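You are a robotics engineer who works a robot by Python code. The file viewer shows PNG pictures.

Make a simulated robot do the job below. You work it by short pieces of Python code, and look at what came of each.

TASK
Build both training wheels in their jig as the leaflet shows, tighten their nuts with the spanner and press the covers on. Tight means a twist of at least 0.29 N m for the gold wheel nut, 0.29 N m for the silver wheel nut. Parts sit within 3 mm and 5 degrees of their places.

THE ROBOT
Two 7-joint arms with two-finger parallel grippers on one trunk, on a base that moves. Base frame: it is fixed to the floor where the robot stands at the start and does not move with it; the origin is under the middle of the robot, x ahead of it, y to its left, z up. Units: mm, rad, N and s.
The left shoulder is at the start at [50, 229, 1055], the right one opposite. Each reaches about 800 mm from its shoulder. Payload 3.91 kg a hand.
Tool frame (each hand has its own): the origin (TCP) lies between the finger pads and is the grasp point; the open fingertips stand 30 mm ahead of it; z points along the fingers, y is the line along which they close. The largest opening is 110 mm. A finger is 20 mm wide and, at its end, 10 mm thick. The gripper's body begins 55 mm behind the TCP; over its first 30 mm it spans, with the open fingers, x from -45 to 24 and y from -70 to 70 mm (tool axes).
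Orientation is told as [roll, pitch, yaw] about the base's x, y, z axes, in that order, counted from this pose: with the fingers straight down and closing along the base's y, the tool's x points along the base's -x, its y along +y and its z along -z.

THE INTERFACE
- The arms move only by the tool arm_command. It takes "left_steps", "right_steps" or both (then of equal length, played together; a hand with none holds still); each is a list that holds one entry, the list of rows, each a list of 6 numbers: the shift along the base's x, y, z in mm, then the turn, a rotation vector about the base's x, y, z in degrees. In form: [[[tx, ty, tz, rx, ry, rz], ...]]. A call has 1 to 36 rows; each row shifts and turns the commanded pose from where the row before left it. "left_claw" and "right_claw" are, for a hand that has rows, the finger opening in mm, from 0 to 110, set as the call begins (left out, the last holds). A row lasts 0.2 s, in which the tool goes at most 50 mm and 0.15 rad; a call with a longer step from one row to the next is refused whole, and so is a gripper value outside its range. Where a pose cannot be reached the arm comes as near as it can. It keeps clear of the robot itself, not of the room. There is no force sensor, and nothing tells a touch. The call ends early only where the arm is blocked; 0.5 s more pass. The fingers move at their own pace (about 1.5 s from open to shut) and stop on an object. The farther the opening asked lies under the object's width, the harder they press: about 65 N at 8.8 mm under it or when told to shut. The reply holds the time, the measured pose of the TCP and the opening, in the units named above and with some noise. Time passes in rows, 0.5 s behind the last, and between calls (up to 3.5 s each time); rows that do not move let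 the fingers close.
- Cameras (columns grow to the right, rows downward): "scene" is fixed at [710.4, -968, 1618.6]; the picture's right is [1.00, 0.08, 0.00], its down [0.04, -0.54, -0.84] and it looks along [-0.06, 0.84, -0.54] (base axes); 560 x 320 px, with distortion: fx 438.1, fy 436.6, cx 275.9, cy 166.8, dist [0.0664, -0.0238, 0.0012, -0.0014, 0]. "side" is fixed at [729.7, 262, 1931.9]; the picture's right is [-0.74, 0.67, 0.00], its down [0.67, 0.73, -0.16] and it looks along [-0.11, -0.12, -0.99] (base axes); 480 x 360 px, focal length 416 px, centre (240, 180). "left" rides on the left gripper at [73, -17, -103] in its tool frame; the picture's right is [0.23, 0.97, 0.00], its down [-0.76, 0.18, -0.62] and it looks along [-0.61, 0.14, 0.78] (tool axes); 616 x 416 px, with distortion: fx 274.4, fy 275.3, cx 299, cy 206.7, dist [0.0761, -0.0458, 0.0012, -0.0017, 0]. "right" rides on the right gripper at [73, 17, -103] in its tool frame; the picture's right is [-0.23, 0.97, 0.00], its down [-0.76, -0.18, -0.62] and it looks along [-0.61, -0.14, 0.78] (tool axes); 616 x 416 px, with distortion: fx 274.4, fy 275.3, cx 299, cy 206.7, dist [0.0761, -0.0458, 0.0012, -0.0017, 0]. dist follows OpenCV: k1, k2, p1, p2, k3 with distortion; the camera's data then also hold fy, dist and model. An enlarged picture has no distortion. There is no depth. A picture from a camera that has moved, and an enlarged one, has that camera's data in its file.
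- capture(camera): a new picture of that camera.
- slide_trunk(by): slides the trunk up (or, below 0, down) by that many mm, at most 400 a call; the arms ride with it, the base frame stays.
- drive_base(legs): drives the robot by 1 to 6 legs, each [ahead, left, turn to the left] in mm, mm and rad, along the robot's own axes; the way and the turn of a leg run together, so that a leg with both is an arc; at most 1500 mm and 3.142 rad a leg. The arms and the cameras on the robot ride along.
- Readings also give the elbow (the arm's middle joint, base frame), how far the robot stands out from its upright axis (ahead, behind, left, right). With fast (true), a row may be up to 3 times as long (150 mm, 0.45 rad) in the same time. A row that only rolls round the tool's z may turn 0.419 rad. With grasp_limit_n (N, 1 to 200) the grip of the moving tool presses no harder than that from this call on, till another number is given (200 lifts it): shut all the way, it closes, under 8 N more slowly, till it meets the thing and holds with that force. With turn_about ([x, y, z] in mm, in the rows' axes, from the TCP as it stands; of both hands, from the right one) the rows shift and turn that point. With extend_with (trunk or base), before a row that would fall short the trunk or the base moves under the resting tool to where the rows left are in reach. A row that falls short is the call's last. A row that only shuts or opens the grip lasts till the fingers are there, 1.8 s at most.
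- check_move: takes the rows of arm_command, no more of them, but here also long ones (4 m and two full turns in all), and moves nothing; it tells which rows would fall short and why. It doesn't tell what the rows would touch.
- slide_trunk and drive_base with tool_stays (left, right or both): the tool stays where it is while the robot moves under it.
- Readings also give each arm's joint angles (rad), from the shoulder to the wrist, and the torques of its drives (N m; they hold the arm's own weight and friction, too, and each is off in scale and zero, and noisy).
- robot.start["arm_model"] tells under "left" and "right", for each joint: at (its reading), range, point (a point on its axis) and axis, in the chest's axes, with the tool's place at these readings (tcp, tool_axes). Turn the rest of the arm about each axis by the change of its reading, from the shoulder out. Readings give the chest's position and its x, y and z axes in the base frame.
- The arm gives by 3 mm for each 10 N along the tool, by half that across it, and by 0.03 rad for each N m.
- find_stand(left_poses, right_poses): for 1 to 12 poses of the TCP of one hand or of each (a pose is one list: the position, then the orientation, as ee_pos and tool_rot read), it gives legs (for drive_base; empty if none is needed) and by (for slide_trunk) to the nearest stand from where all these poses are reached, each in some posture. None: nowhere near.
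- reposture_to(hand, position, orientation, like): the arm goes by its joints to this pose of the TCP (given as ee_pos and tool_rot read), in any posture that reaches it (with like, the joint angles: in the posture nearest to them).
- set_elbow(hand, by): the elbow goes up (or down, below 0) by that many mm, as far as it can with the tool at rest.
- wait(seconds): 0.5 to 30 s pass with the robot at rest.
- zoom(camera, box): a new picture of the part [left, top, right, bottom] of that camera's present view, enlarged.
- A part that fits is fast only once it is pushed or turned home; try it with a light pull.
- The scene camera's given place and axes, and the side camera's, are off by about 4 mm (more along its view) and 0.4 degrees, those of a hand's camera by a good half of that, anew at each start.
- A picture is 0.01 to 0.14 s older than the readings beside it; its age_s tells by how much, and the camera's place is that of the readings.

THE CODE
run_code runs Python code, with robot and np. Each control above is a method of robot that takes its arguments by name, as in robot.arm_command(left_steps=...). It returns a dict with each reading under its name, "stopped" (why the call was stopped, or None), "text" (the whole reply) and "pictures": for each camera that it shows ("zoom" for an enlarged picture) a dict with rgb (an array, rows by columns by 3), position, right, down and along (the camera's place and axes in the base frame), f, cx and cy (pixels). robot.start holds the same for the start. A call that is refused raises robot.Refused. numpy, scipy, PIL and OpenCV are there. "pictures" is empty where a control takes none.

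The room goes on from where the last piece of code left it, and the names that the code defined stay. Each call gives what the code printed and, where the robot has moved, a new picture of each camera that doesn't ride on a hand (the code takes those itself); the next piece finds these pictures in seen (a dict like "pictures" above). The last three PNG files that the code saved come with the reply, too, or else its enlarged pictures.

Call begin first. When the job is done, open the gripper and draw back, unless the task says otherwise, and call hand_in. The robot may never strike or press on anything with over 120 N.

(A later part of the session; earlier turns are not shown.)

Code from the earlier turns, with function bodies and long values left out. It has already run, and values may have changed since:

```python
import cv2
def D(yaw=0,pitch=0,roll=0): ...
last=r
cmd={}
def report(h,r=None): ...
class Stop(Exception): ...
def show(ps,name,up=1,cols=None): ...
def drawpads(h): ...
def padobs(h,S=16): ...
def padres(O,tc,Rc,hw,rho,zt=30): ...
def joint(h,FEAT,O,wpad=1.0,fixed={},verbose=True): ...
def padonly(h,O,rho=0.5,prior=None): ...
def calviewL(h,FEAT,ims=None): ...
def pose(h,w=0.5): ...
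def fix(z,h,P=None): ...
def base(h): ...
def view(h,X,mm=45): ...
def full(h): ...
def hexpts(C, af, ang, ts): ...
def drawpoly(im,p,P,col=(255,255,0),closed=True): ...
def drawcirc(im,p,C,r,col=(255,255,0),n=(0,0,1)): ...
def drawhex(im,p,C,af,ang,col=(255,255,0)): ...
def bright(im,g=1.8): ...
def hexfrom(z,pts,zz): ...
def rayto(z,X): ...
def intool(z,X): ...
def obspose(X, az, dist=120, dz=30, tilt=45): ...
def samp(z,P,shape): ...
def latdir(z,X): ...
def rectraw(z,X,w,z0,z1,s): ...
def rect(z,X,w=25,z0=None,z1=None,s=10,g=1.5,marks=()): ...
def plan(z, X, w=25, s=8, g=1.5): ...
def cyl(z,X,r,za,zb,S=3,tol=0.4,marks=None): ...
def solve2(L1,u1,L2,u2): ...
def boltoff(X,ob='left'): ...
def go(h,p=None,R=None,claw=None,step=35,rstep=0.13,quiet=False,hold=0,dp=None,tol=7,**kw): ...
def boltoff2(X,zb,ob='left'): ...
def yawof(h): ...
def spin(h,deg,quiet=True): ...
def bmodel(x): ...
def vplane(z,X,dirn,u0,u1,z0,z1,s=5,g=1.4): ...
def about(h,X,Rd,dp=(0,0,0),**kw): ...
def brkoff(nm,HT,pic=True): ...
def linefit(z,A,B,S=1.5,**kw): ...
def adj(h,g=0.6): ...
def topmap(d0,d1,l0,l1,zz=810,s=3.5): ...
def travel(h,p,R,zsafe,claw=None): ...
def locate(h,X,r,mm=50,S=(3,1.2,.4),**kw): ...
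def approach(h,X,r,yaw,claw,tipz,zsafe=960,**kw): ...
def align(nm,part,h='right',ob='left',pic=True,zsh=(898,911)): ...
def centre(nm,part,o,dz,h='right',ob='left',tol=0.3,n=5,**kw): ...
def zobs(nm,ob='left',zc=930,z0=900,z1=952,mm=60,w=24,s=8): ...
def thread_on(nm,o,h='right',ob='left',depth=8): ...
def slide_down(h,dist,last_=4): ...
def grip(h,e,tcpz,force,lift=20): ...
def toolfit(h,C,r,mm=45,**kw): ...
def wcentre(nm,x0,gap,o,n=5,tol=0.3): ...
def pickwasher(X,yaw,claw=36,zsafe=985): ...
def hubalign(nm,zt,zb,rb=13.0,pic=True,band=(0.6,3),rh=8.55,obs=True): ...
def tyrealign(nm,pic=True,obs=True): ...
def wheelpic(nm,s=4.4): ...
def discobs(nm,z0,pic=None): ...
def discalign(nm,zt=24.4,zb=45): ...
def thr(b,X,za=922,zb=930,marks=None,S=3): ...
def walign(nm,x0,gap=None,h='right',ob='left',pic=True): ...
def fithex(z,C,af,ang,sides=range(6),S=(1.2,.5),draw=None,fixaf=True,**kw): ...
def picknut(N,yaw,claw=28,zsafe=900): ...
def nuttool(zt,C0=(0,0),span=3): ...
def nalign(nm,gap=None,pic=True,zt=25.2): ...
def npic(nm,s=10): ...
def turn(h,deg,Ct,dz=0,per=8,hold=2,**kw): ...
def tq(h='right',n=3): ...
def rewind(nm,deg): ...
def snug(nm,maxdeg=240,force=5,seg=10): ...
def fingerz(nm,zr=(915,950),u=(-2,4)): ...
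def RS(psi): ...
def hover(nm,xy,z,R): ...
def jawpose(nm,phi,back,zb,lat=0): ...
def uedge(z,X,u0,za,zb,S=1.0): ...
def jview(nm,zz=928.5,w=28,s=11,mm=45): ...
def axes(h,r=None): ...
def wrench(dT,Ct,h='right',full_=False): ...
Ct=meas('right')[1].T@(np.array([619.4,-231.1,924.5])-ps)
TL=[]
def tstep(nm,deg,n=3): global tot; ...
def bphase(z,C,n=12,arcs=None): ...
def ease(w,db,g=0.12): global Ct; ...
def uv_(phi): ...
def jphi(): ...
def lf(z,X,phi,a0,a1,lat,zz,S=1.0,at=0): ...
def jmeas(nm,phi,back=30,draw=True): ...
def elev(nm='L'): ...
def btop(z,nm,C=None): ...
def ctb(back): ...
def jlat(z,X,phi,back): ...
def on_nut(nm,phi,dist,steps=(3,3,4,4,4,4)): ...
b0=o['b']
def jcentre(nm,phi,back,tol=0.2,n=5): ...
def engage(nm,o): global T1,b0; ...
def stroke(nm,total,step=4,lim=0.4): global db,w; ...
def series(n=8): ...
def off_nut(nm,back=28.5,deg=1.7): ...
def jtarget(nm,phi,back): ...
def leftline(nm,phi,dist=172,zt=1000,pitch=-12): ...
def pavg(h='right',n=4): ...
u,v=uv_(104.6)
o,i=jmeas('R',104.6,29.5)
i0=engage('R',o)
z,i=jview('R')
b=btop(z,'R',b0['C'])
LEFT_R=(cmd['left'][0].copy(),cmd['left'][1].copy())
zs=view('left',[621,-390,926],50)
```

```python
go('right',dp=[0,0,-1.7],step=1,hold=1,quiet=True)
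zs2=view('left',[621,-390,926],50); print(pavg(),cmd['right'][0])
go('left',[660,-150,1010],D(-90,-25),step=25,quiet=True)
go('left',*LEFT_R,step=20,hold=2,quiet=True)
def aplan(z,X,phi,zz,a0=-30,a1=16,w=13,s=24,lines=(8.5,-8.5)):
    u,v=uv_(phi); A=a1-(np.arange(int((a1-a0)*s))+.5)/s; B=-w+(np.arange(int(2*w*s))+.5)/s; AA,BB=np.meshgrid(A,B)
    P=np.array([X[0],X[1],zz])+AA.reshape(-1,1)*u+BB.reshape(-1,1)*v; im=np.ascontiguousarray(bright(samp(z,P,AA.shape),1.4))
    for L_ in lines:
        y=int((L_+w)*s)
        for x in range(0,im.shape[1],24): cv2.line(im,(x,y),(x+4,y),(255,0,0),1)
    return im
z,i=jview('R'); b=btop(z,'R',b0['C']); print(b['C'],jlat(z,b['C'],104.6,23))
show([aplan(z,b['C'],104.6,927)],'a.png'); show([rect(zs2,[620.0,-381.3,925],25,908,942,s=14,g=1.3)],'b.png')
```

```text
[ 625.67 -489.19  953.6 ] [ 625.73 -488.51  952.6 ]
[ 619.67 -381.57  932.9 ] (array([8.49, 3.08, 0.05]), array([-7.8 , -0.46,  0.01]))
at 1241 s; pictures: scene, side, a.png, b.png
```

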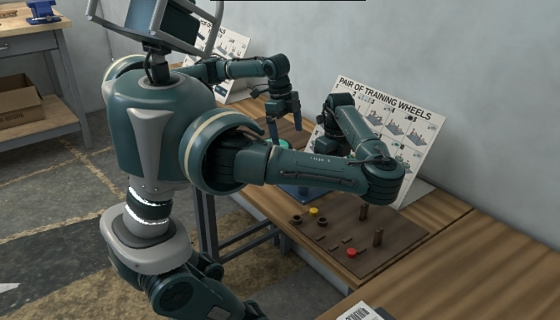

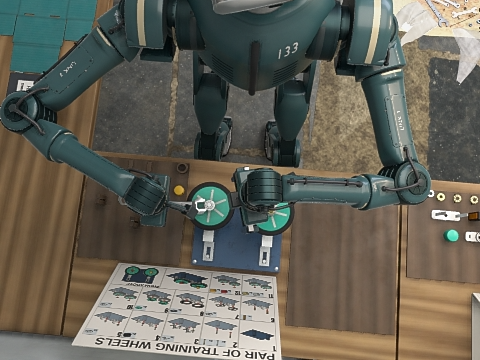

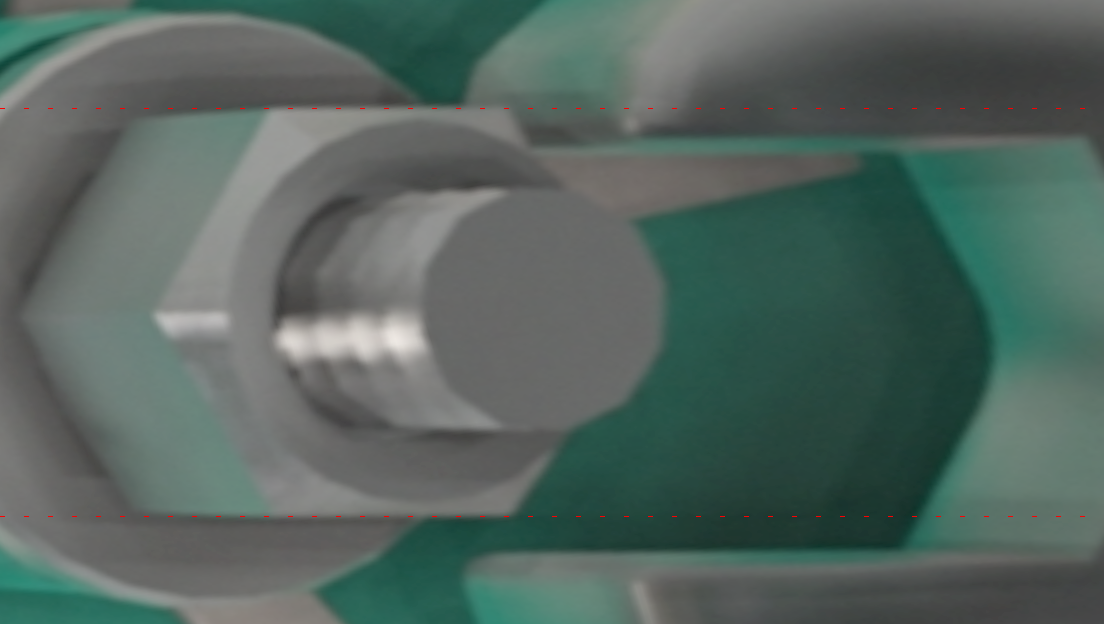

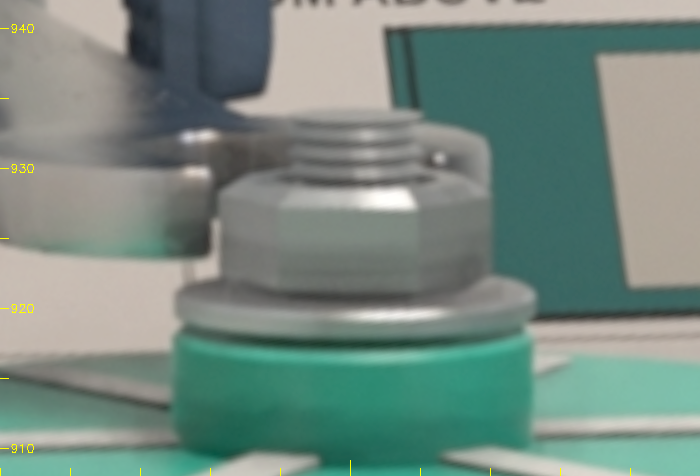

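```python
b0=b
def jcheck(nm,phi,back,zt=928.6):
    z,i=jview(nm); b=btop(z,nm,b0['C']); X=b['C']
    im=aplan(z,X,phi,927,a0=-36,a1=14,w=21,s=20)
    # outer edges of the head, widest part
    g=aplan(z,X,phi,927,a0=-back-3,a1=-back+2,w=24,s=20,lines=()).astype(float).mean(1); g=cv2.GaussianBlur(g[None],(0,0),1.5)[0]
    gr=np.linalg.norm(np.gradient(g,axis=0),axis=1); vv=(np.arange(len(gr))+.5)/20-24
    ee=[vv[m][np.argmax(gr[m])] for m in ((vv<-16)&(vv>-22),(vv>16)&(vv<22))]
    print('bolt',(X-b0['C'])[:2],'outer',np.array(ee),'mid',round(np.mean(ee),2))
    return np.mean(ee),im
print(jcheck('R',104.6,22.5)[0])
go('right',dp=-1.55*v+[0,0,-0.5],step=1,hold=2,quiet=True)
e,im=jcheck('R',104.6,22.5); show([im],'a.png')
```

```text
bolt [-0. -0.] outer [-17.98  21.12] mid 1.57
1.5749999999999993
bolt [0.08 0.15] outer [-19.98  19.02] mid -0.48
at 1242 s; pictures: scene, side, a.png
```

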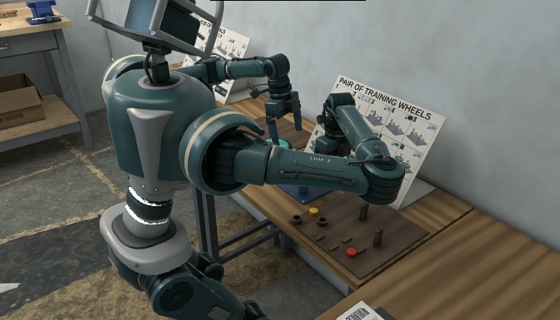

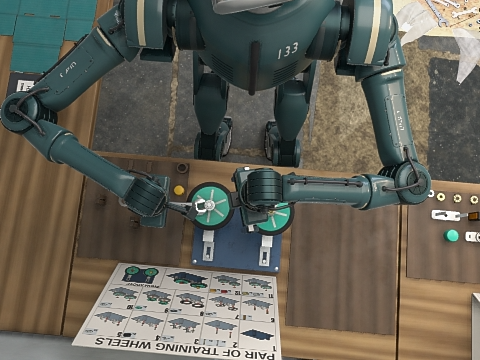

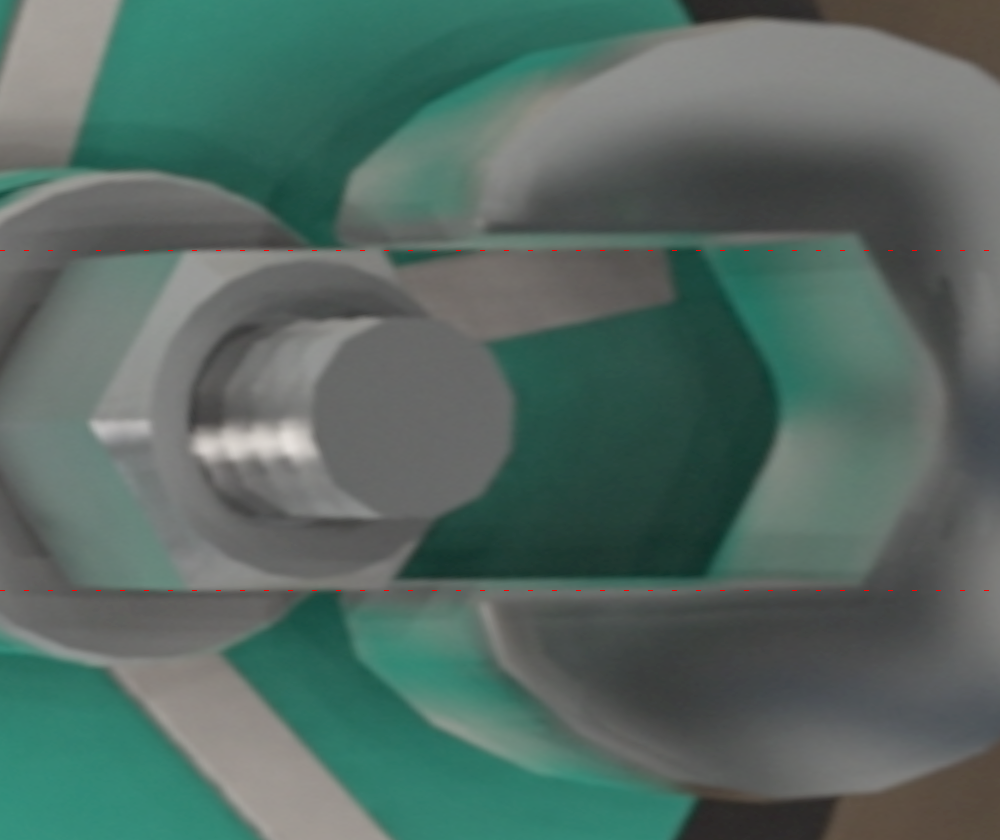

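```python
def creep(nm,phi,back,tol=0.22):
    """centre and creep from 'back' to back=18.0 (tips just over the flats)"""
    u,v=uv_(phi)
    for k in range(14):
        e,im=jcheck(nm,phi,back)
        z,i=jview(nm); b=btop(z,nm,b0['C']); push=(b['C']-b0['C'])@u
        if push>0.6:
            print('pushing',push); go('right',dp=-2*u,step=1,hold=1,quiet=True); back+=2; continue
        if back<=17.1: return back,im
        adv=0 if (abs(e)>tol and back>18.5) else 1.5
        go('right',dp=-0.8*e*v*(back>18.5)+adv*u,step=1,hold=1,quiet=True); back-=adv
    return back,im
back,im=creep('R',104.6,22.0); print(back); show([im],'a.png')
```

```text
bolt [0.08 0.15] outer [-19.98  19.02] mid -0.48
bolt [0.01 0.05] outer [-20.27  18.83] mid -0.72
bolt [-0.02  0.11] outer [-18.82  20.17] mid 0.67
bolt [-0.02  0.08] outer [-18.88  20.08] mid 0.6
bolt [-0.02  0.08] outer [-20.32  18.73] mid -0.8
bolt [0.04 0.17] outer [-19.27  19.67] mid 0.2
bolt [0.01 0.1 ] outer [-19.77  19.33] mid -0.22
bolt [-0.01  0.09] outer [-19.82  19.27] mid -0.28
bolt [-0.04  0.08] outer [-19.57  19.52] mid -0.03
bolt [-0.03  0.12] outer [-18.62  20.42] mid 0.9
bolt [-0.03  0.08] outer [-19.48  19.52] mid 0.02
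bolt [0.06 0.13] outer [-19.73  19.23] mid -0.25
bolt [0.06 0.2 ] outer [-19.68  19.12] mid -0.28
16.0
at 1249 s; pictures: scene, side, a.png
```

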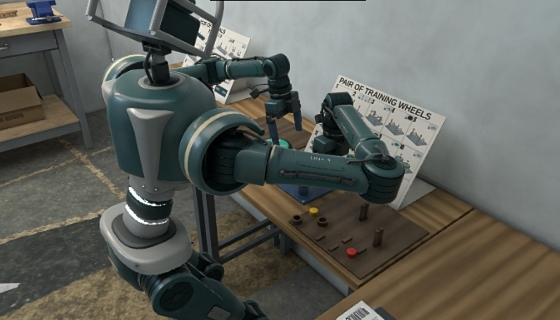

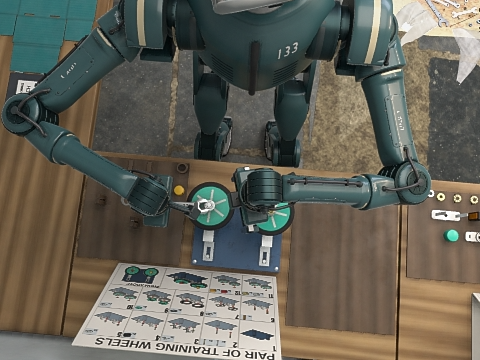

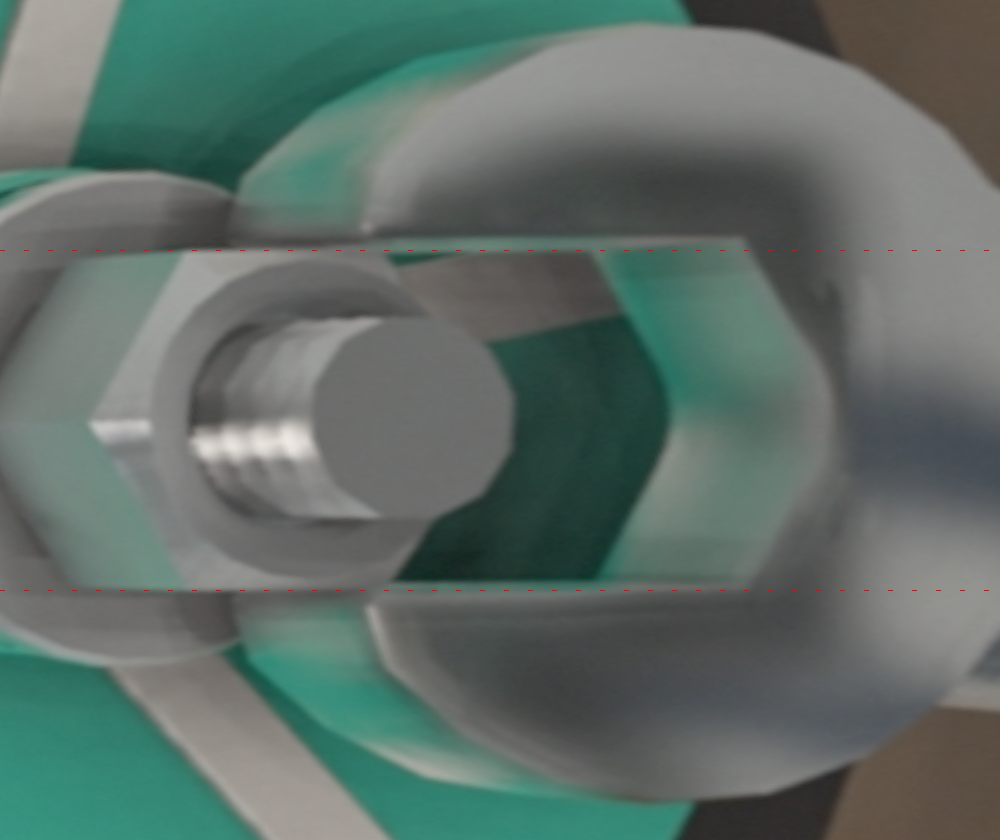

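```python
ims,done=on_nut('R',104.6,14.5,steps=(3,3,3,3))
if done<14.4: show(ims[-2:],'a.png'); raise Stop('not on')
i0=ims[-1]
T1=tq(n=4); print('T1',T1); tot=0
ims,d_=stroke('R',62,lim=0.4)
show([i0,ims[-1]],'a.png')
```

```text
in 3 [-0.01  0.09] 0.93 [-0.38 -0.04  0.18  0.04]
in 6 [0.01 0.12] 0.93 [-0.56  0.07  0.21  0.02]
in 9 [-0.02  0.17] 0.94 [-0.38 -0.35  0.34  0.02]
in 12 [-0.03  0.11] 0.94 [-0.48 -0.05  0.16  0.04]
in 14.5 [0.02 0.12] 0.94 [-0.33 -0.06  0.39 -0.03]
T1 [11.41  1.72  6.37  0.53  0.02  0.01  0.03]
tot -4.0 yaw -94.62 dq567 [0.09 0.12 0.01] F [-0.6  -0.71  0.84] Mz -0.065 bolt [ 0.01 -0.27] w 16.9
tot -8.0 yaw -98.98 dq567 [-0.22 -0.04  0.05] F [ 1.04  0.19 -1.01] Mz 0.040 bolt [0.2  0.08] w 16.9
tot -12.0 yaw -102.87 dq567 [-0.07  0.    0.08] F [ 0.27 -0.18  0.21] Mz -0.054 bolt [ 0.03 -0.19] w 16.9
tot -16.0 yaw -106.66 dq567 [-0.21  0.04  0.13] F [ 0.8  -0.53  0.23] Mz -0.054 bolt [ 0.11 -0.36] w 16.9
tot -20.0 yaw -110.78 dq567 [-0.12  0.07  0.11] F [ 0.42 -0.24 -0.55] Mz -0.070 bolt [ 0.05 -0.47] w 16.9
tot -24.0 yaw -114.79 dq567 [-0.14  0.01  0.12] F [ 0.72  0.44 -1.72] Mz -0.071 bolt [ 0.09 -0.09] w 16.9
tot -28.0 yaw -118.97 dq567 [ 0.03 -0.1  -0.01] F [ 0.46  1.48 -2.8 ] Mz -0.006 bolt [0.01 0.08] w 16.9
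tot -32.0 yaw -122.99 dq567 [-0.12 -0.1   0.08] F [ 0.74  0.61 -0.81] Mz -0.052 bolt [ 0.04 -0.05] w 16.9
tot -36.0 yaw -127.00 dq567 [ 0.   -0.12  0.04] F [ 0.49  1.15 -1.77] Mz -0.054 bolt [0.01 0.02] w 16.9
tot -40.0 yaw -130.89 dq567 [ 0.11 -0.23  0.02] F [ 0.09  1.6  -1.55] Mz -0.101 bolt [ 0.02 -0.37] w 16.9
tot -44.0 yaw -134.85 dq567 [0.06 0.02 0.06] F [ 0.02  0.39 -1.45] Mz -0.082 bolt [-0.09 -0.53] w 16.9
tot -48.0 yaw -138.86 dq567 [-0.03 -0.03  0.04] F [ 0.53  0.66 -1.75] Mz -0.043 bolt [-0.13 -0.56] w 16.9
tot -52.0 yaw -142.81 dq567 [-0.24 -0.06  0.13] F [ 1.88  1.06 -3.35] Mz -0.088 bolt [-0.04 -0.53] w 16.9
tot -56.0 yaw -146.94 dq567 [ 0.18 -0.13 -0.01] F [ 0.25  1.67 -3.72] Mz -0.081 bolt [-0.33 -0.59] w 16.9
tot -60.0 yaw -150.54 dq567 [ 0.04 -0.24  0.02] F [ 0.71  1.79 -2.78] Mz -0.107 bolt [-0.2  -0.65] w 16.9
tot -62.0 yaw -152.72 dq567 [0.07 0.11 0.09] F [ 0.02 -0.13 -1.59] Mz -0.077 bolt [-0.25 -0.63] w 16.9
at 1292 s; pictures: scene, side, a.png
```

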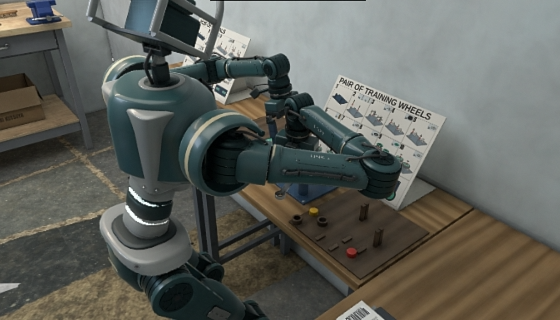

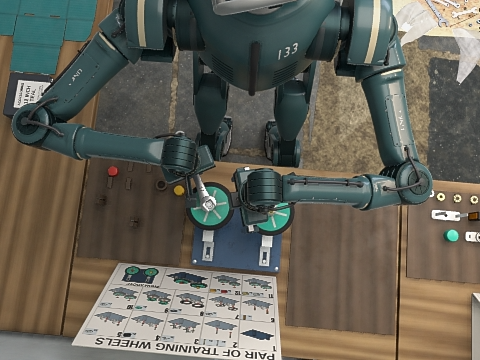

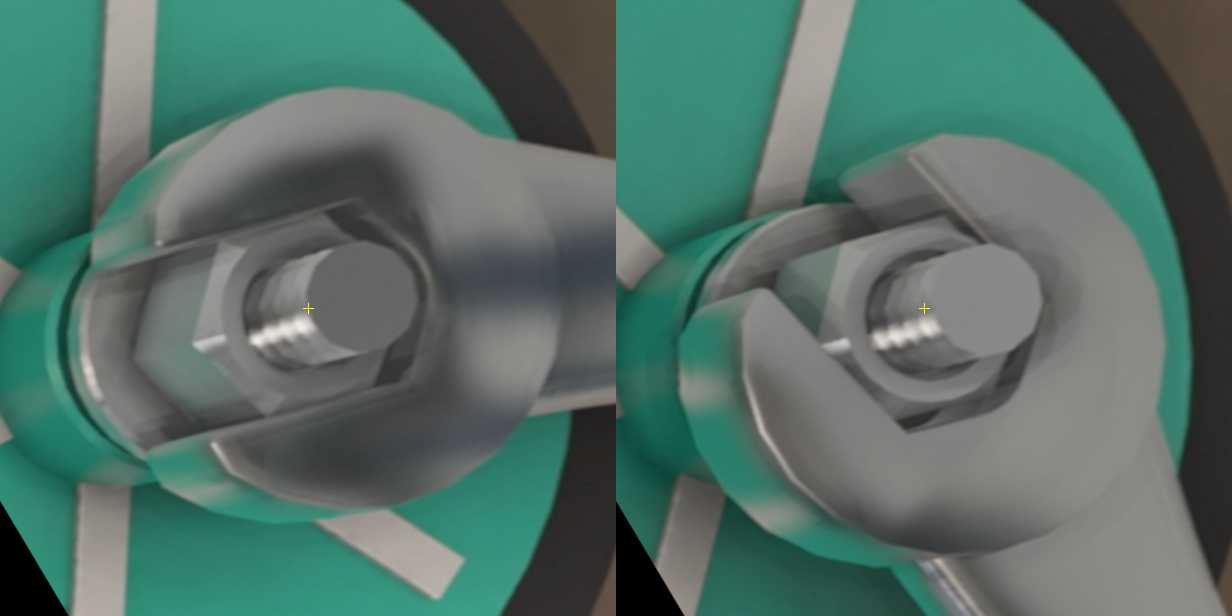

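```python
def off_nut(nm,back=28.5,deg=2.2):
    if deg: turn('right',deg,Ct,per=1,hold=1)
    u,v=uv_(jphi()); ims=[]
    for d_ in (2,3,4,4,4,back-17):
        go('right',dp=-d_*u,step=2,hold=1,quiet=True)
        z,i=jview(nm); b=btop(z,nm,b0['C']); ims.append(i); w=wrench(np.array(last['right_joint torques'])-T1,Ct); e=b['C']-b0['C']
        print('out',e[:2],b['inl'],w)
        if np.linalg.norm(e)>1.7: show([i],'a.png'); raise Stop('bolt dragged')
    return ims
ims=off_nut('R')
turn('right',105-jphi(),ctb(28.5),per=6,hold=2); print(pavg(),cmd['right'][0])
o,i=jmeas('R',105,29.5); b0=o['b']; e,im=jcheck('R',o['nutang'],29.5); show([i,im],'a.png')
```

```text
out [-0.12  0.02] 0.88 [ 0.67  0.38 -2.65 -0.01]
out [-0.08  0.03] 0.88 [ 1.17  0.45 -3.53  0.  ]
out [-0.07 -0.13] 0.88 [ 1.02  0.02 -3.5  -0.06]
out [-0.12  0.02] 0.88 [ 1.74  1.36 -4.61  0.  ]
out [-0.1   0.04] 0.89 [ 1.32  0.82 -4.03 -0.03]
out [-0.1   0.26] 0.88 [ 1.53  1.22 -5.81  0.01]
[ 630.98 -496.12  952.3 ] [ 629.02 -495.76  952.1 ]
bolt [ 619.64 -381.54  932.9 ] r 4.9 sides [8.5  0.44 0.02] [-8.51  0.73  0.  ] corner [ 0.17 -0.35  0.01] 
 jaw [8.93 0.07 0.01] [-8.14  0.2   0.01]
{'mid': np.float64(-0.0), 'nutang': np.float64(106.0), 'jawang': np.float64(105.14), 'lat': np.float64(0.4)} jphi 105.0
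bolt [-0.07  0.03] outer [-18.52  20.38] mid 0.93
at 1302 s; pictures: scene, side, a.png
```

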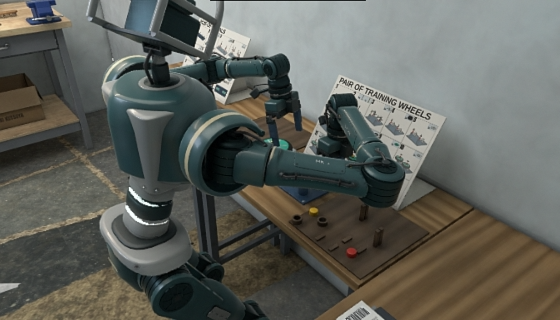

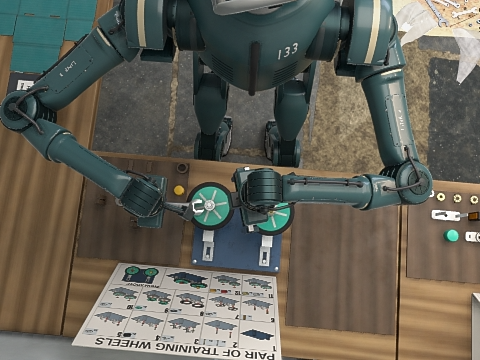

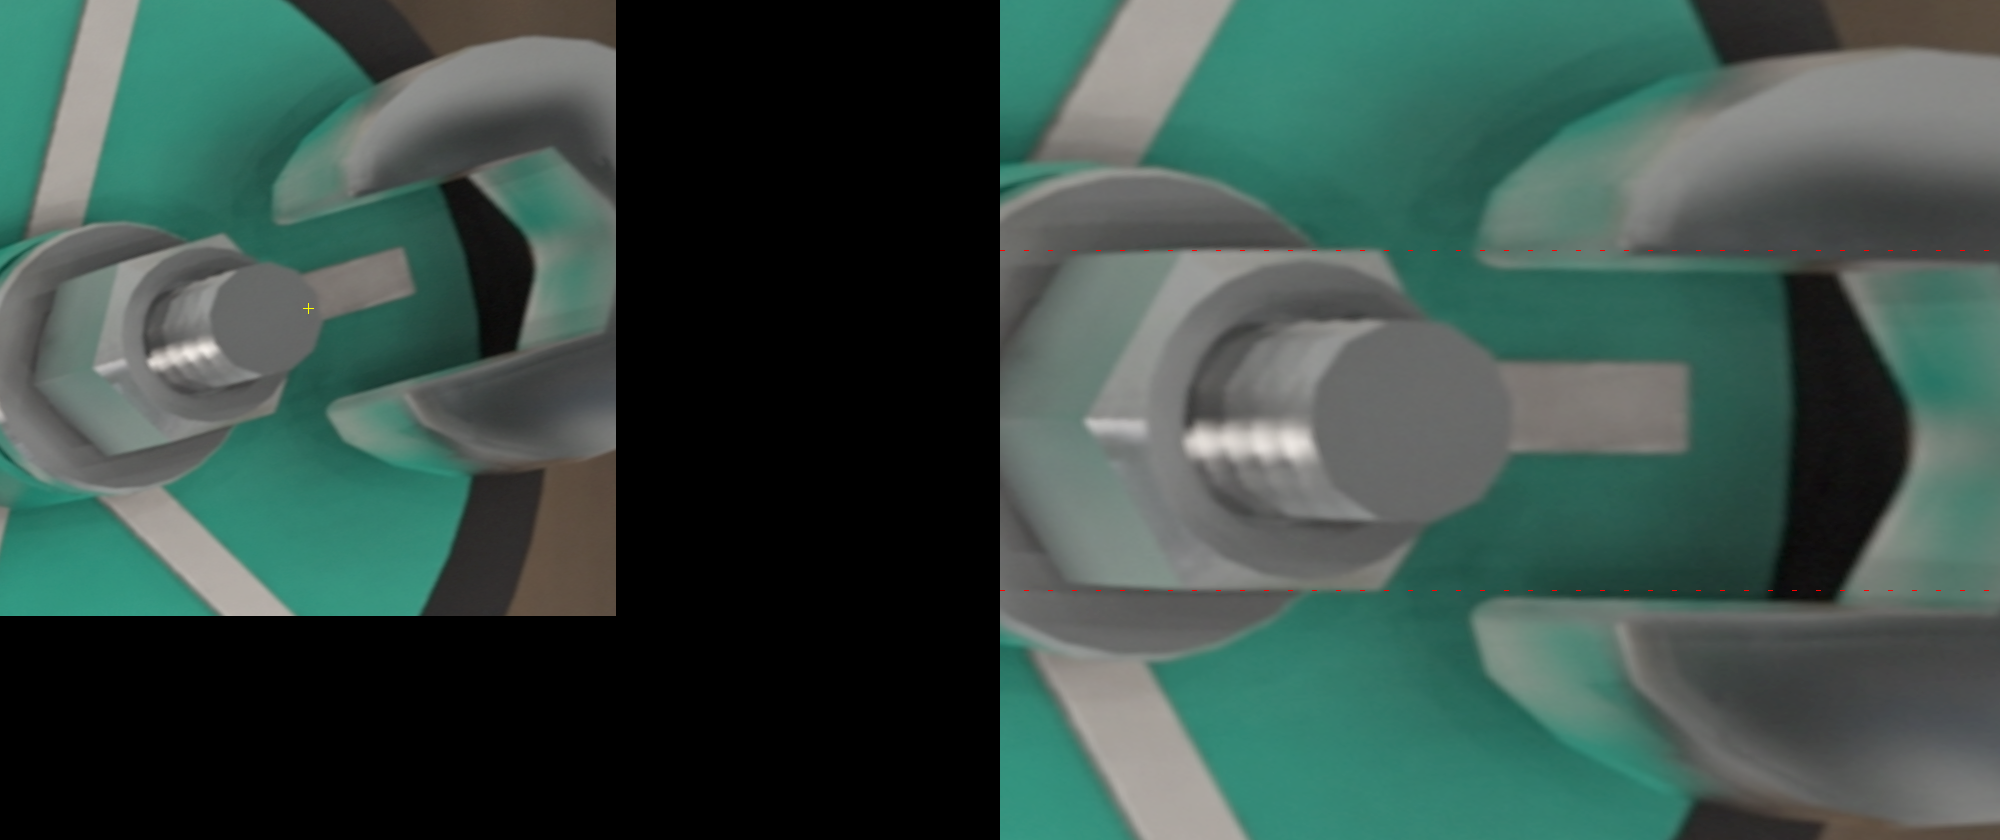

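```python
def engage2(nm,ph,da,lat,back,dz=0):
    global T1
    if abs(da)>0.3: turn('right',da,ctb(28.5),per=2,hold=1)
    u,v=uv_(ph)
    go('right',dp=-lat*v+(back-22)*u+[0,0,dz],step=2,hold=2,quiet=True)
    bk,im=creep(nm,ph,22.0)
    if bk>17.2: show([im],'a.png'); raise Stop('not entered')
    ims,done=on_nut(nm,ph,bk-1.5,steps=(3,3,3,3))
    if done<bk-1.6: show([im,ims[-1]],'a.png'); raise Stop('not on')
    T1=tq(n=4); print('T1',T1); return ims[-1]
i0=engage2('R',105.7,0.6,0.5,29.1,dz=0.6)
ims,d_=stroke('R',62,lim=0.4)
show([i0,ims[-1]],'a.png')
```

```text
bolt [-0.05  0.01] outer [-20.52  18.38] mid -1.07
bolt [-0.1  -0.03] outer [-19.57  19.33] mid -0.12
bolt [-0.05  0.05] outer [-19.48  19.58] mid 0.05
bolt [-0.02  0.15] outer [-19.18  19.52] mid 0.17
bolt [-0.06  0.09] outer [-19.32  19.42] mid 0.05
bolt [-0.02  0.03] outer [-19.57  19.27] mid -0.15
in 3 [-0.04  0.  ] 0.93 [-0.07  0.1  -0.21 -0.02]
in 6 [-0.01  0.11] 0.93 [ 0.09  0.33 -0.11 -0.04]
in 9 [-0.04 -0.02] 0.93 [-0.04  0.11 -0.25 -0.04]
in 12 [-0.04  0.07] 0.93 [-0.14  0.02  0.29 -0.01]
in 14.5 [0.04 0.19] 0.94 [ 0.55  0.54 -0.49 -0.01]
T1 [11.48  1.43  6.48  0.45 -0.06 -0.08  0.05]
tot -66.0 yaw -93.88 dq567 [0.1  0.24 0.04] F [-0.87 -0.36 -1.32] Mz -0.118 bolt [-0.01 -0.03] w 16.9
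tot -70.0 yaw -98.00 dq567 [-0.04  0.25  0.13] F [-0.27 -0.51 -1.59] Mz -0.146 bolt [ 0.06 -0.13] w 16.9
tot -74.0 yaw -101.90 dq567 [0.12 0.42 0.04] F [-1.02 -1.13 -1.37] Mz -0.109 bolt [-0.03 -0.56] w 16.9
tot -78.0 yaw -105.97 dq567 [-0.04  0.35  0.11] F [-0.35 -1.35 -0.61] Mz -0.112 bolt [ 0.04 -0.32] w 16.9
tot -82.0 yaw -110.44 dq567 [0.18 0.23 0.01] F [-0.95 -0.06 -1.81] Mz -0.085 bolt [-0.15 -0.13] w 16.9
tot -86.0 yaw -113.82 dq567 [0.1  0.13 0.12] F [-0.13  0.71 -3.16] Mz -0.150 bolt [ 0.03 -0.16] w 16.9
tot -90.0 yaw -118.00 dq567 [0.07 0.07 0.08] F [-0.14  0.5  -1.96] Mz -0.103 bolt [0.03 0.09] w 16.9
tot -94.0 yaw -122.01 dq567 [ 0.09 -0.05  0.08] F [ 0.1   1.35 -2.79] Mz -0.121 bolt [-0.02  0.16] w 16.9
tot -98.0 yaw -126.02 dq567 [-0.02  0.04  0.05] F [ 0.64  0.82 -3.03] Mz -0.035 bolt [0.04 0.06] w 16.9
tot -102.0 yaw -129.86 dq567 [-0.04  0.23  0.15] F [ 0.79  0.28 -4.04] Mz -0.097 bolt [-0.02 -0.1 ] w 16.9
tot -106.0 yaw -133.99 dq567 [-0.15  0.13  0.16] F [ 1.25  0.36 -3.44] Mz -0.090 bolt [-0.   -0.74] w 16.9
tot -110.0 yaw -137.94 dq567 [-0.06  0.19  0.16] F [ 0.73 -0.14 -2.62] Mz -0.101 bolt [-0.03 -0.47] w 16.9
tot -114.0 yaw -141.78 dq567 [-0.29 -0.05  0.19] F [ 2.2   1.12 -3.74] Mz -0.131 bolt [ 0.12 -0.36] w 16.9
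tot -118.0 yaw -146.02 dq567 [-0.1   0.1   0.12] F [ 1.29  0.51 -3.81] Mz -0.074 bolt [-0.19 -0.44] w 16.9
tot -122.0 yaw -149.80 dq567 [0.12 0.11 0.11] F [ 0.36  0.53 -3.92] Mz -0.122 bolt [-0.22 -0.53] w 16.9
tot -124.0 yaw -151.75 dq567 [0.35 0.16 0.07] F [-1.35 -0.24 -1.45] Mz -0.110 bolt [-0.35 -0.46] w 16.9
at 1350 s; pictures: scene, side, a.png
```

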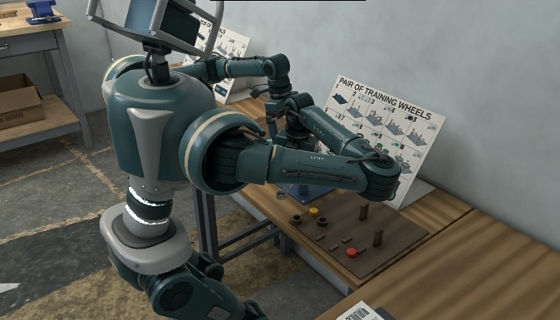

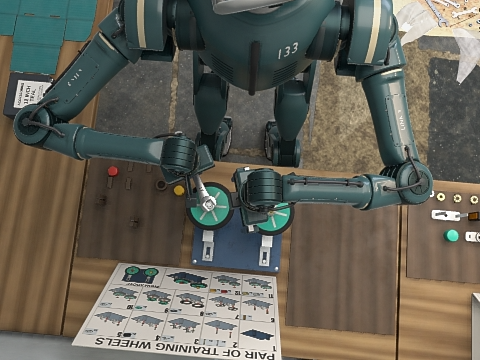

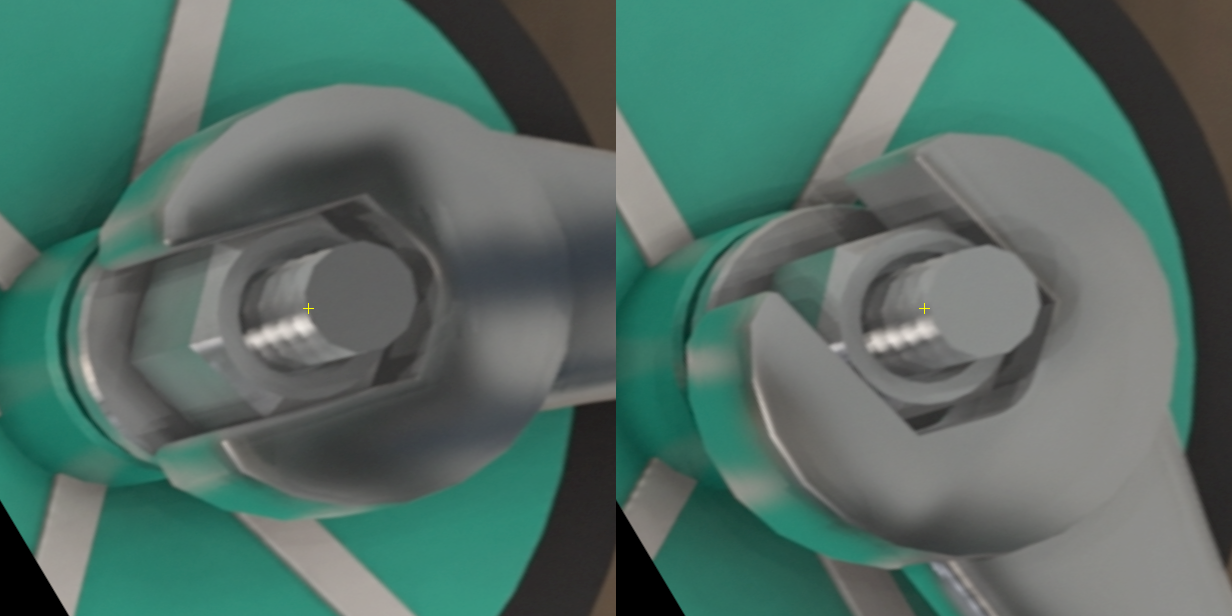

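```python
print([bphase(t[4],b0['C'])[0] for t in TL if t[0]=='R'][::3])
ims=off_nut('R')
turn('right',106-jphi(),ctb(28.5),per=6,hold=2); print(pavg(),cmd['right'][0])
o,i=jmeas('R',106,29.5); b0=o['b']; e,im=jcheck('R',o['nutang'],29.5); show([im],'a.png')
```

```text
[np.float64(-4.5), np.float64(-4.1), np.float64(-3.9), np.float64(-3.5), np.float64(-3.8), np.float64(-4.0), np.float64(-4.2), np.float64(-4.5), np.float64(-4.0), np.float64(-4.3), np.float64(-3.8)]
out [-0.11  0.04] 0.88 [-0.22 -0.25 -1.75  0.08]
out [-0.07  0.15] 0.88 [-0.03 -0.1  -2.4  -0.01]
out [-0.13  0.03] 0.88 [ 1.69  0.74 -4.62  0.02]
out [-0.07  0.02] 0.83 [ 0.06 -0.37 -2.17 -0.02]
out [-0.12  0.09] 0.89 [ 1.88  1.32 -5.71  0.1 ]
out [-0.11  0.02] 0.89 [ 1.59  1.35 -5.74  0.12]
[ 632.04 -495.59  953.72] [ 630.65 -496.05  952.7 ]
bolt [ 619.61 -381.57  932.9 ] r 4.9 sides [8.49 0.73 0.01] [-8.49  1.2   0.  ] corner [ 0.19 -1.24  0.01] 
 jaw [8.78 0.56 0.01] [-8.45  0.39  0.01]
{'mid': np.float64(0.0), 'nutang': np.float64(107.06), 'jawang': np.float64(106.48), 'lat': np.float64(0.16)} jphi 106.0
bolt [-0.08  0.02] outer [-18.82  19.33] mid 0.25
at 1362 s; pictures: scene, side, a.png
```

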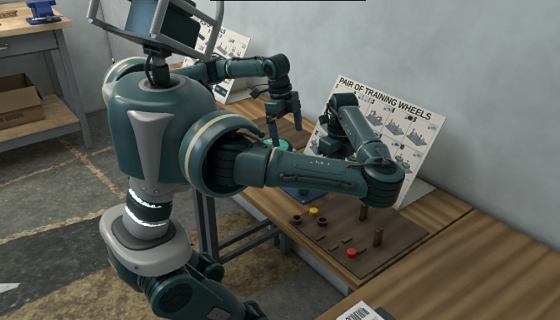

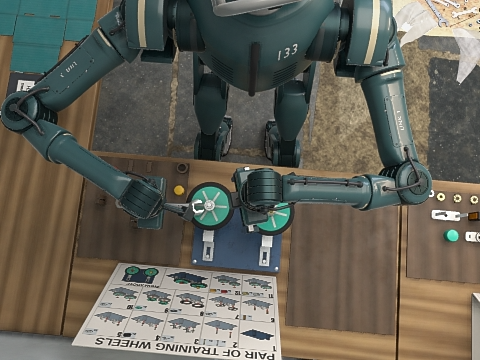

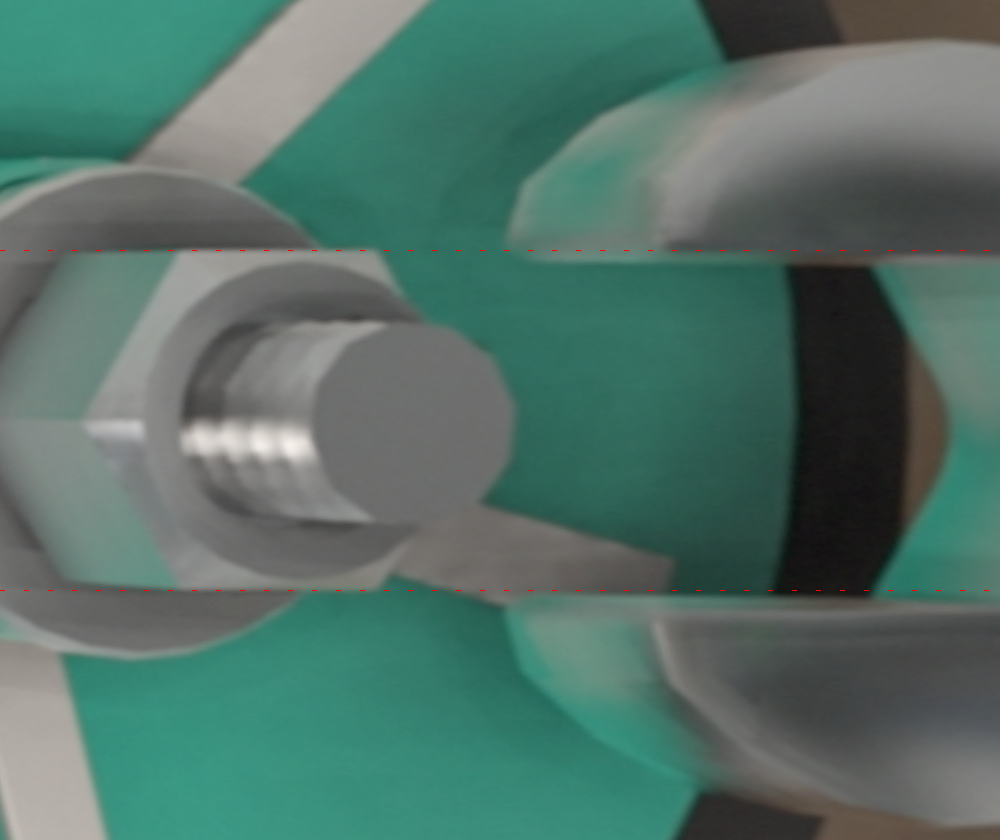

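```python
i0=engage2('R',107.0,0.5,0.25,30.5,dz=-0.2)
ims,d_=stroke('R',62,lim=0.4)
show([i0,ims[-1]],'a.png')
```

```text
bolt [-0.06  0.03] outer [-19.18  19.92] mid 0.37
bolt [-0.05  0.05] outer [-19.23  19.92] mid 0.35
bolt [-0.07  0.03] outer [-20.07  19.02] mid -0.53
bolt [-0.05  0.04] outer [-20.23  18.98] mid -0.62
bolt [-0.03  0.15] outer [-18.77  20.38] mid 0.8
bolt [-0.05  0.04] outer [-18.93  20.27] mid 0.67
bolt [-0.1   0.07] outer [-19.82  19.38] mid -0.22
bolt [-0.08  0.02] outer [-19.73  19.48] mid -0.12
bolt [-0.07  0.02] outer [-19.12  20.02] mid 0.45
bolt [-0.1   0.07] outer [-19.93  19.33] mid -0.3
bolt [-0.09  0.03] outer [-20.02  19.33] mid -0.35
bolt [-0.06  0.06] outer [-19.98  19.33] mid -0.32
bolt [-0.11 -0.03] outer [-19.48  19.73] mid 0.12
bolt [-0.11 -0.04] outer [-19.43  19.83] mid 0.2
Traceback (most recent call last):
  File "code173", line 2, in <module>
    i0=engage2('R',107.0,0.5,0.25,30.5,dz=-0.2)
  File "code171", line 8, in engage2
    if bk>17.2: show([im],'a.png'); raise Stop('not entered')
                                    ^^^^^^^^^^^^^^^^^^^^^^^^^
Stop: not entered
at 1371 s; pictures: scene, side, a.png
```

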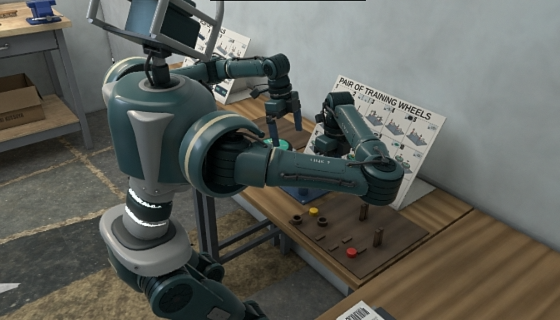

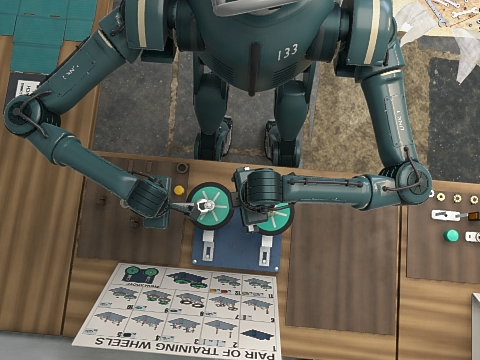

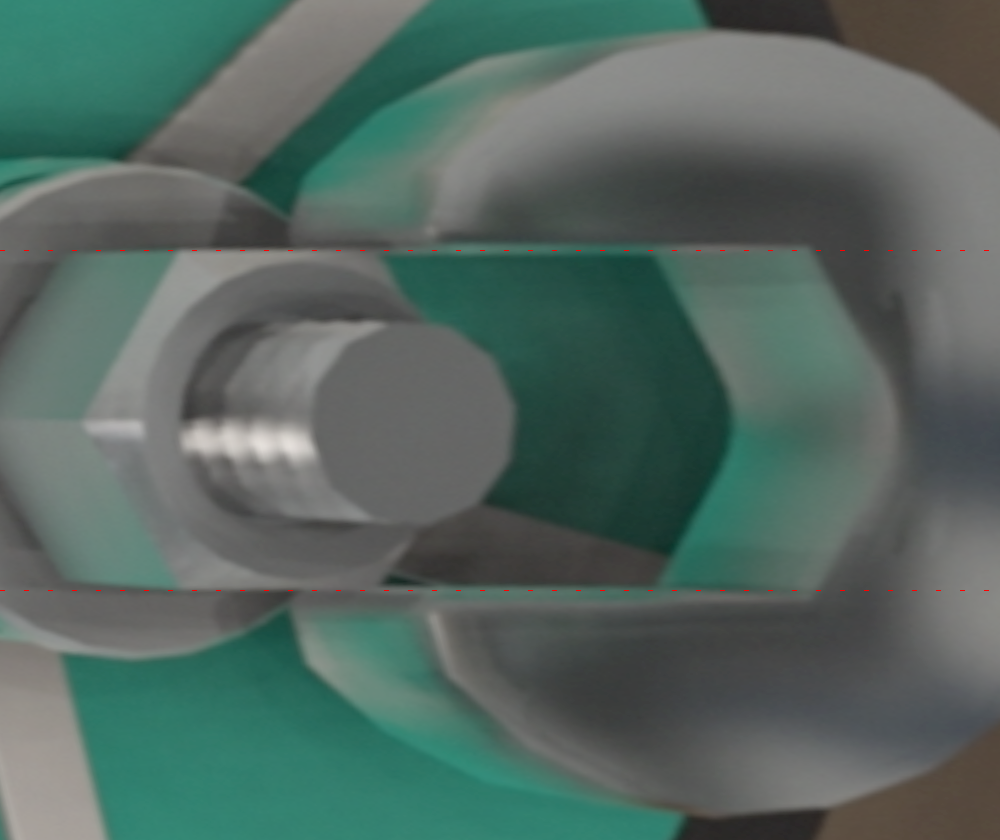

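```python
bk,im=creep('R',107.0,17.5); print(bk)
if bk>17.2: show([im],'a.png'); raise Stop('not entered')
go('right',dp=[0,0,-0.4],quiet=True)
ims,done=on_nut('R',107.0,bk-1.5,steps=(3,3,3,3))
if done<bk-1.6: show([im,ims[-1]],'a.png'); raise Stop('not on')
T1=tq(n=4); i0=ims[-1]; print(T1)
ims,d_=stroke('R',62,lim=0.4)
show([i0,ims[-1]],'a.png')
```

```text
bolt [-0.09  0.06] outer [-19.62  19.33] mid -0.15
bolt [-0.06  0.09] outer [-19.43  19.58] mid 0.08
16.0
in 3 [0.56 0.03] 0.95 [0.06 0.16 0.07 0.01]
in 6 [ 0.51 -0.05] 0.95 [ 0.07  0.02 -0.01  0.02]
in 9 [0.56 0.07] 0.94 [ 0.35  0.57 -0.85 -0.01]
in 12 [0.57 0.03] 0.95 [ 0.76  1.03 -1.29  0.01]
in 14.5 [0.58 0.21] 0.94 [ 0.84  1.14 -1.26 -0.02]
[11.41  1.53  6.45  0.38 -0.1  -0.11  0.08]
tot -128.0 yaw -92.91 dq567 [0.27 0.26 0.06] F [-1.55 -0.42 -0.68] Mz -0.194 bolt [0.56 0.36] w 16.9
tot -132.0 yaw -97.09 dq567 [ 0.25 -0.01 -0.01] F [-0.89  0.84 -1.27] Mz -0.078 bolt [0.61 0.23] w 16.9
tot -136.0 yaw -100.87 dq567 [ 0.59 -0.02  0.03] F [-2.37  1.28 -0.87] Mz -0.255 bolt [0.53 0.14] w 16.9
tot -140.0 yaw -104.77 dq567 [0.08 0.48 0.11] F [-1.02 -1.59 -1.02] Mz -0.162 bolt [ 0.54 -0.23] w 16.9
tot -144.0 yaw -108.95 dq567 [0.32 0.27 0.01] F [-1.52  0.08 -2.17] Mz -0.136 bolt [0.62 0.28] w 16.9
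tot -148.0 yaw -112.84 dq567 [ 0.44 -0.07  0.08] F [-1.7   1.2  -0.87] Mz -0.251 bolt [ 0.57 -0.06] w 16.9
tot -152.0 yaw -116.74 dq567 [ 0.35 -0.1   0.07] F [-1.3   0.93 -0.25] Mz -0.212 bolt [ 0.57 -0.29] w 16.9
tot -156.0 yaw -120.69 dq567 [ 0.6  -0.1  -0.04] F [-2.4   1.19 -0.22] Mz -0.192 bolt [ 0.44 -0.34] w 16.9
tot -160.0 yaw -124.93 dq567 [ 0.43 -0.16  0.01] F [-1.18  1.91 -2.26] Mz -0.192 bolt [ 0.57 -0.17] w 16.9
tot -164.0 yaw -128.77 dq567 [ 0.27 -0.11  0.07] F [-0.45  1.64 -2.73] Mz -0.178 bolt [ 0.54 -0.34] w 16.9
tot -168.0 yaw -132.55 dq567 [0.49 0.09 0.08] F [-1.77  0.78 -2.36] Mz -0.233 bolt [ 0.45 -0.24] w 16.9
tot -172.0 yaw -136.56 dq567 [ 0.41 -0.06  0.1 ] F [-1.32  1.03 -1.7 ] Mz -0.244 bolt [ 0.43 -0.55] w 16.9
tot -176.0 yaw -140.52 dq567 [ 0.16 -0.23  0.08] F [-0.18  1.62 -1.7 ] Mz -0.193 bolt [ 0.44 -0.07] w 16.9
tot -180.0 yaw -143.33 dq567 [ 1.01 -0.81  0.76] F [-4.21  4.74 -1.85] Mz -1.310 bolt [ 0.55 -0.33] w 17.0
at 1412 s; pictures: scene, side, a.png
```

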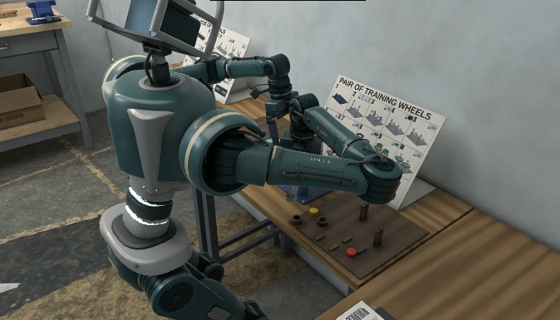

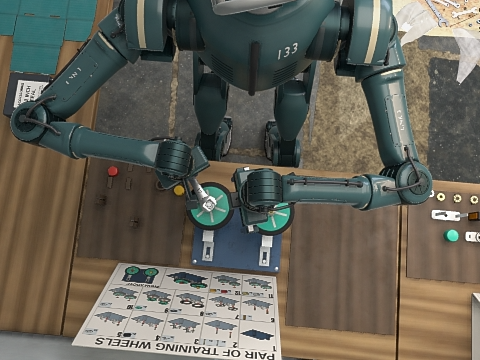

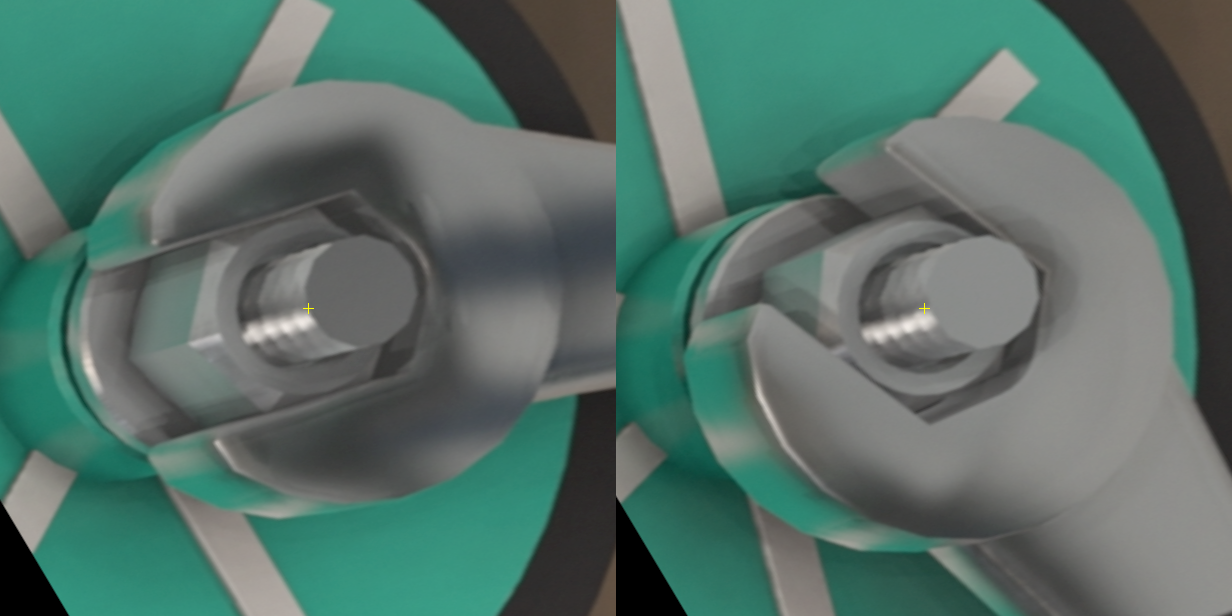

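```python
T1=T1*0+np.array([11.41,1.6,6.42,0.48,0.0,0.0,0.03])
S=series(10); print(S[:,3],S[-4:].mean(0))
z2,i2=jview('R'); b=btop(z2,'R',b0['C']); print((b['C']-b0['C'])[:2],bphase(z2,b['C']),bphase(TL[-2][4],b['C']),'jphi',jphi())
def nutang(z,X,guess):
    out=[]
    for k in range(6):
        ph=guess+60*k; r_=lf(z,X,ph,-3.3,3.3,-8.5,926.4,S=0.8)
        if r_[2]<0.03: out.append((k,round(r_[0],2),round(guess+r_[1],2)))
    return out
print(nutang(z2,b['C'],56)); print(nutang(TL[-2][4],b['C'],57))
show([plan(TL[-2][4],[*b['C'][:2],926.4],20,15,g=1.3),plan(z2,[*b['C'][:2],926.4],20,15,g=1.3)],'a.png')
```

```text
[-0.83 -0.74 -0.69 -0.66 -0.59 -0.56 -0.55 -0.44 -0.51 -0.47] [-0.99  2.63 -2.41 -0.49]
[ 0.74 -0.35] (np.float64(-7.4), np.float64(0.052)) (np.float64(-4.3), np.float64(0.066)) jphi 50.500000000000014
[(3, np.float64(-7.53), np.float64(56.09))]
[(2, np.float64(-8.31), np.float64(57.64)), (3, np.float64(-7.53), np.float64(57.27))]
at 1417 s; pictures: scene, side, a.png
```

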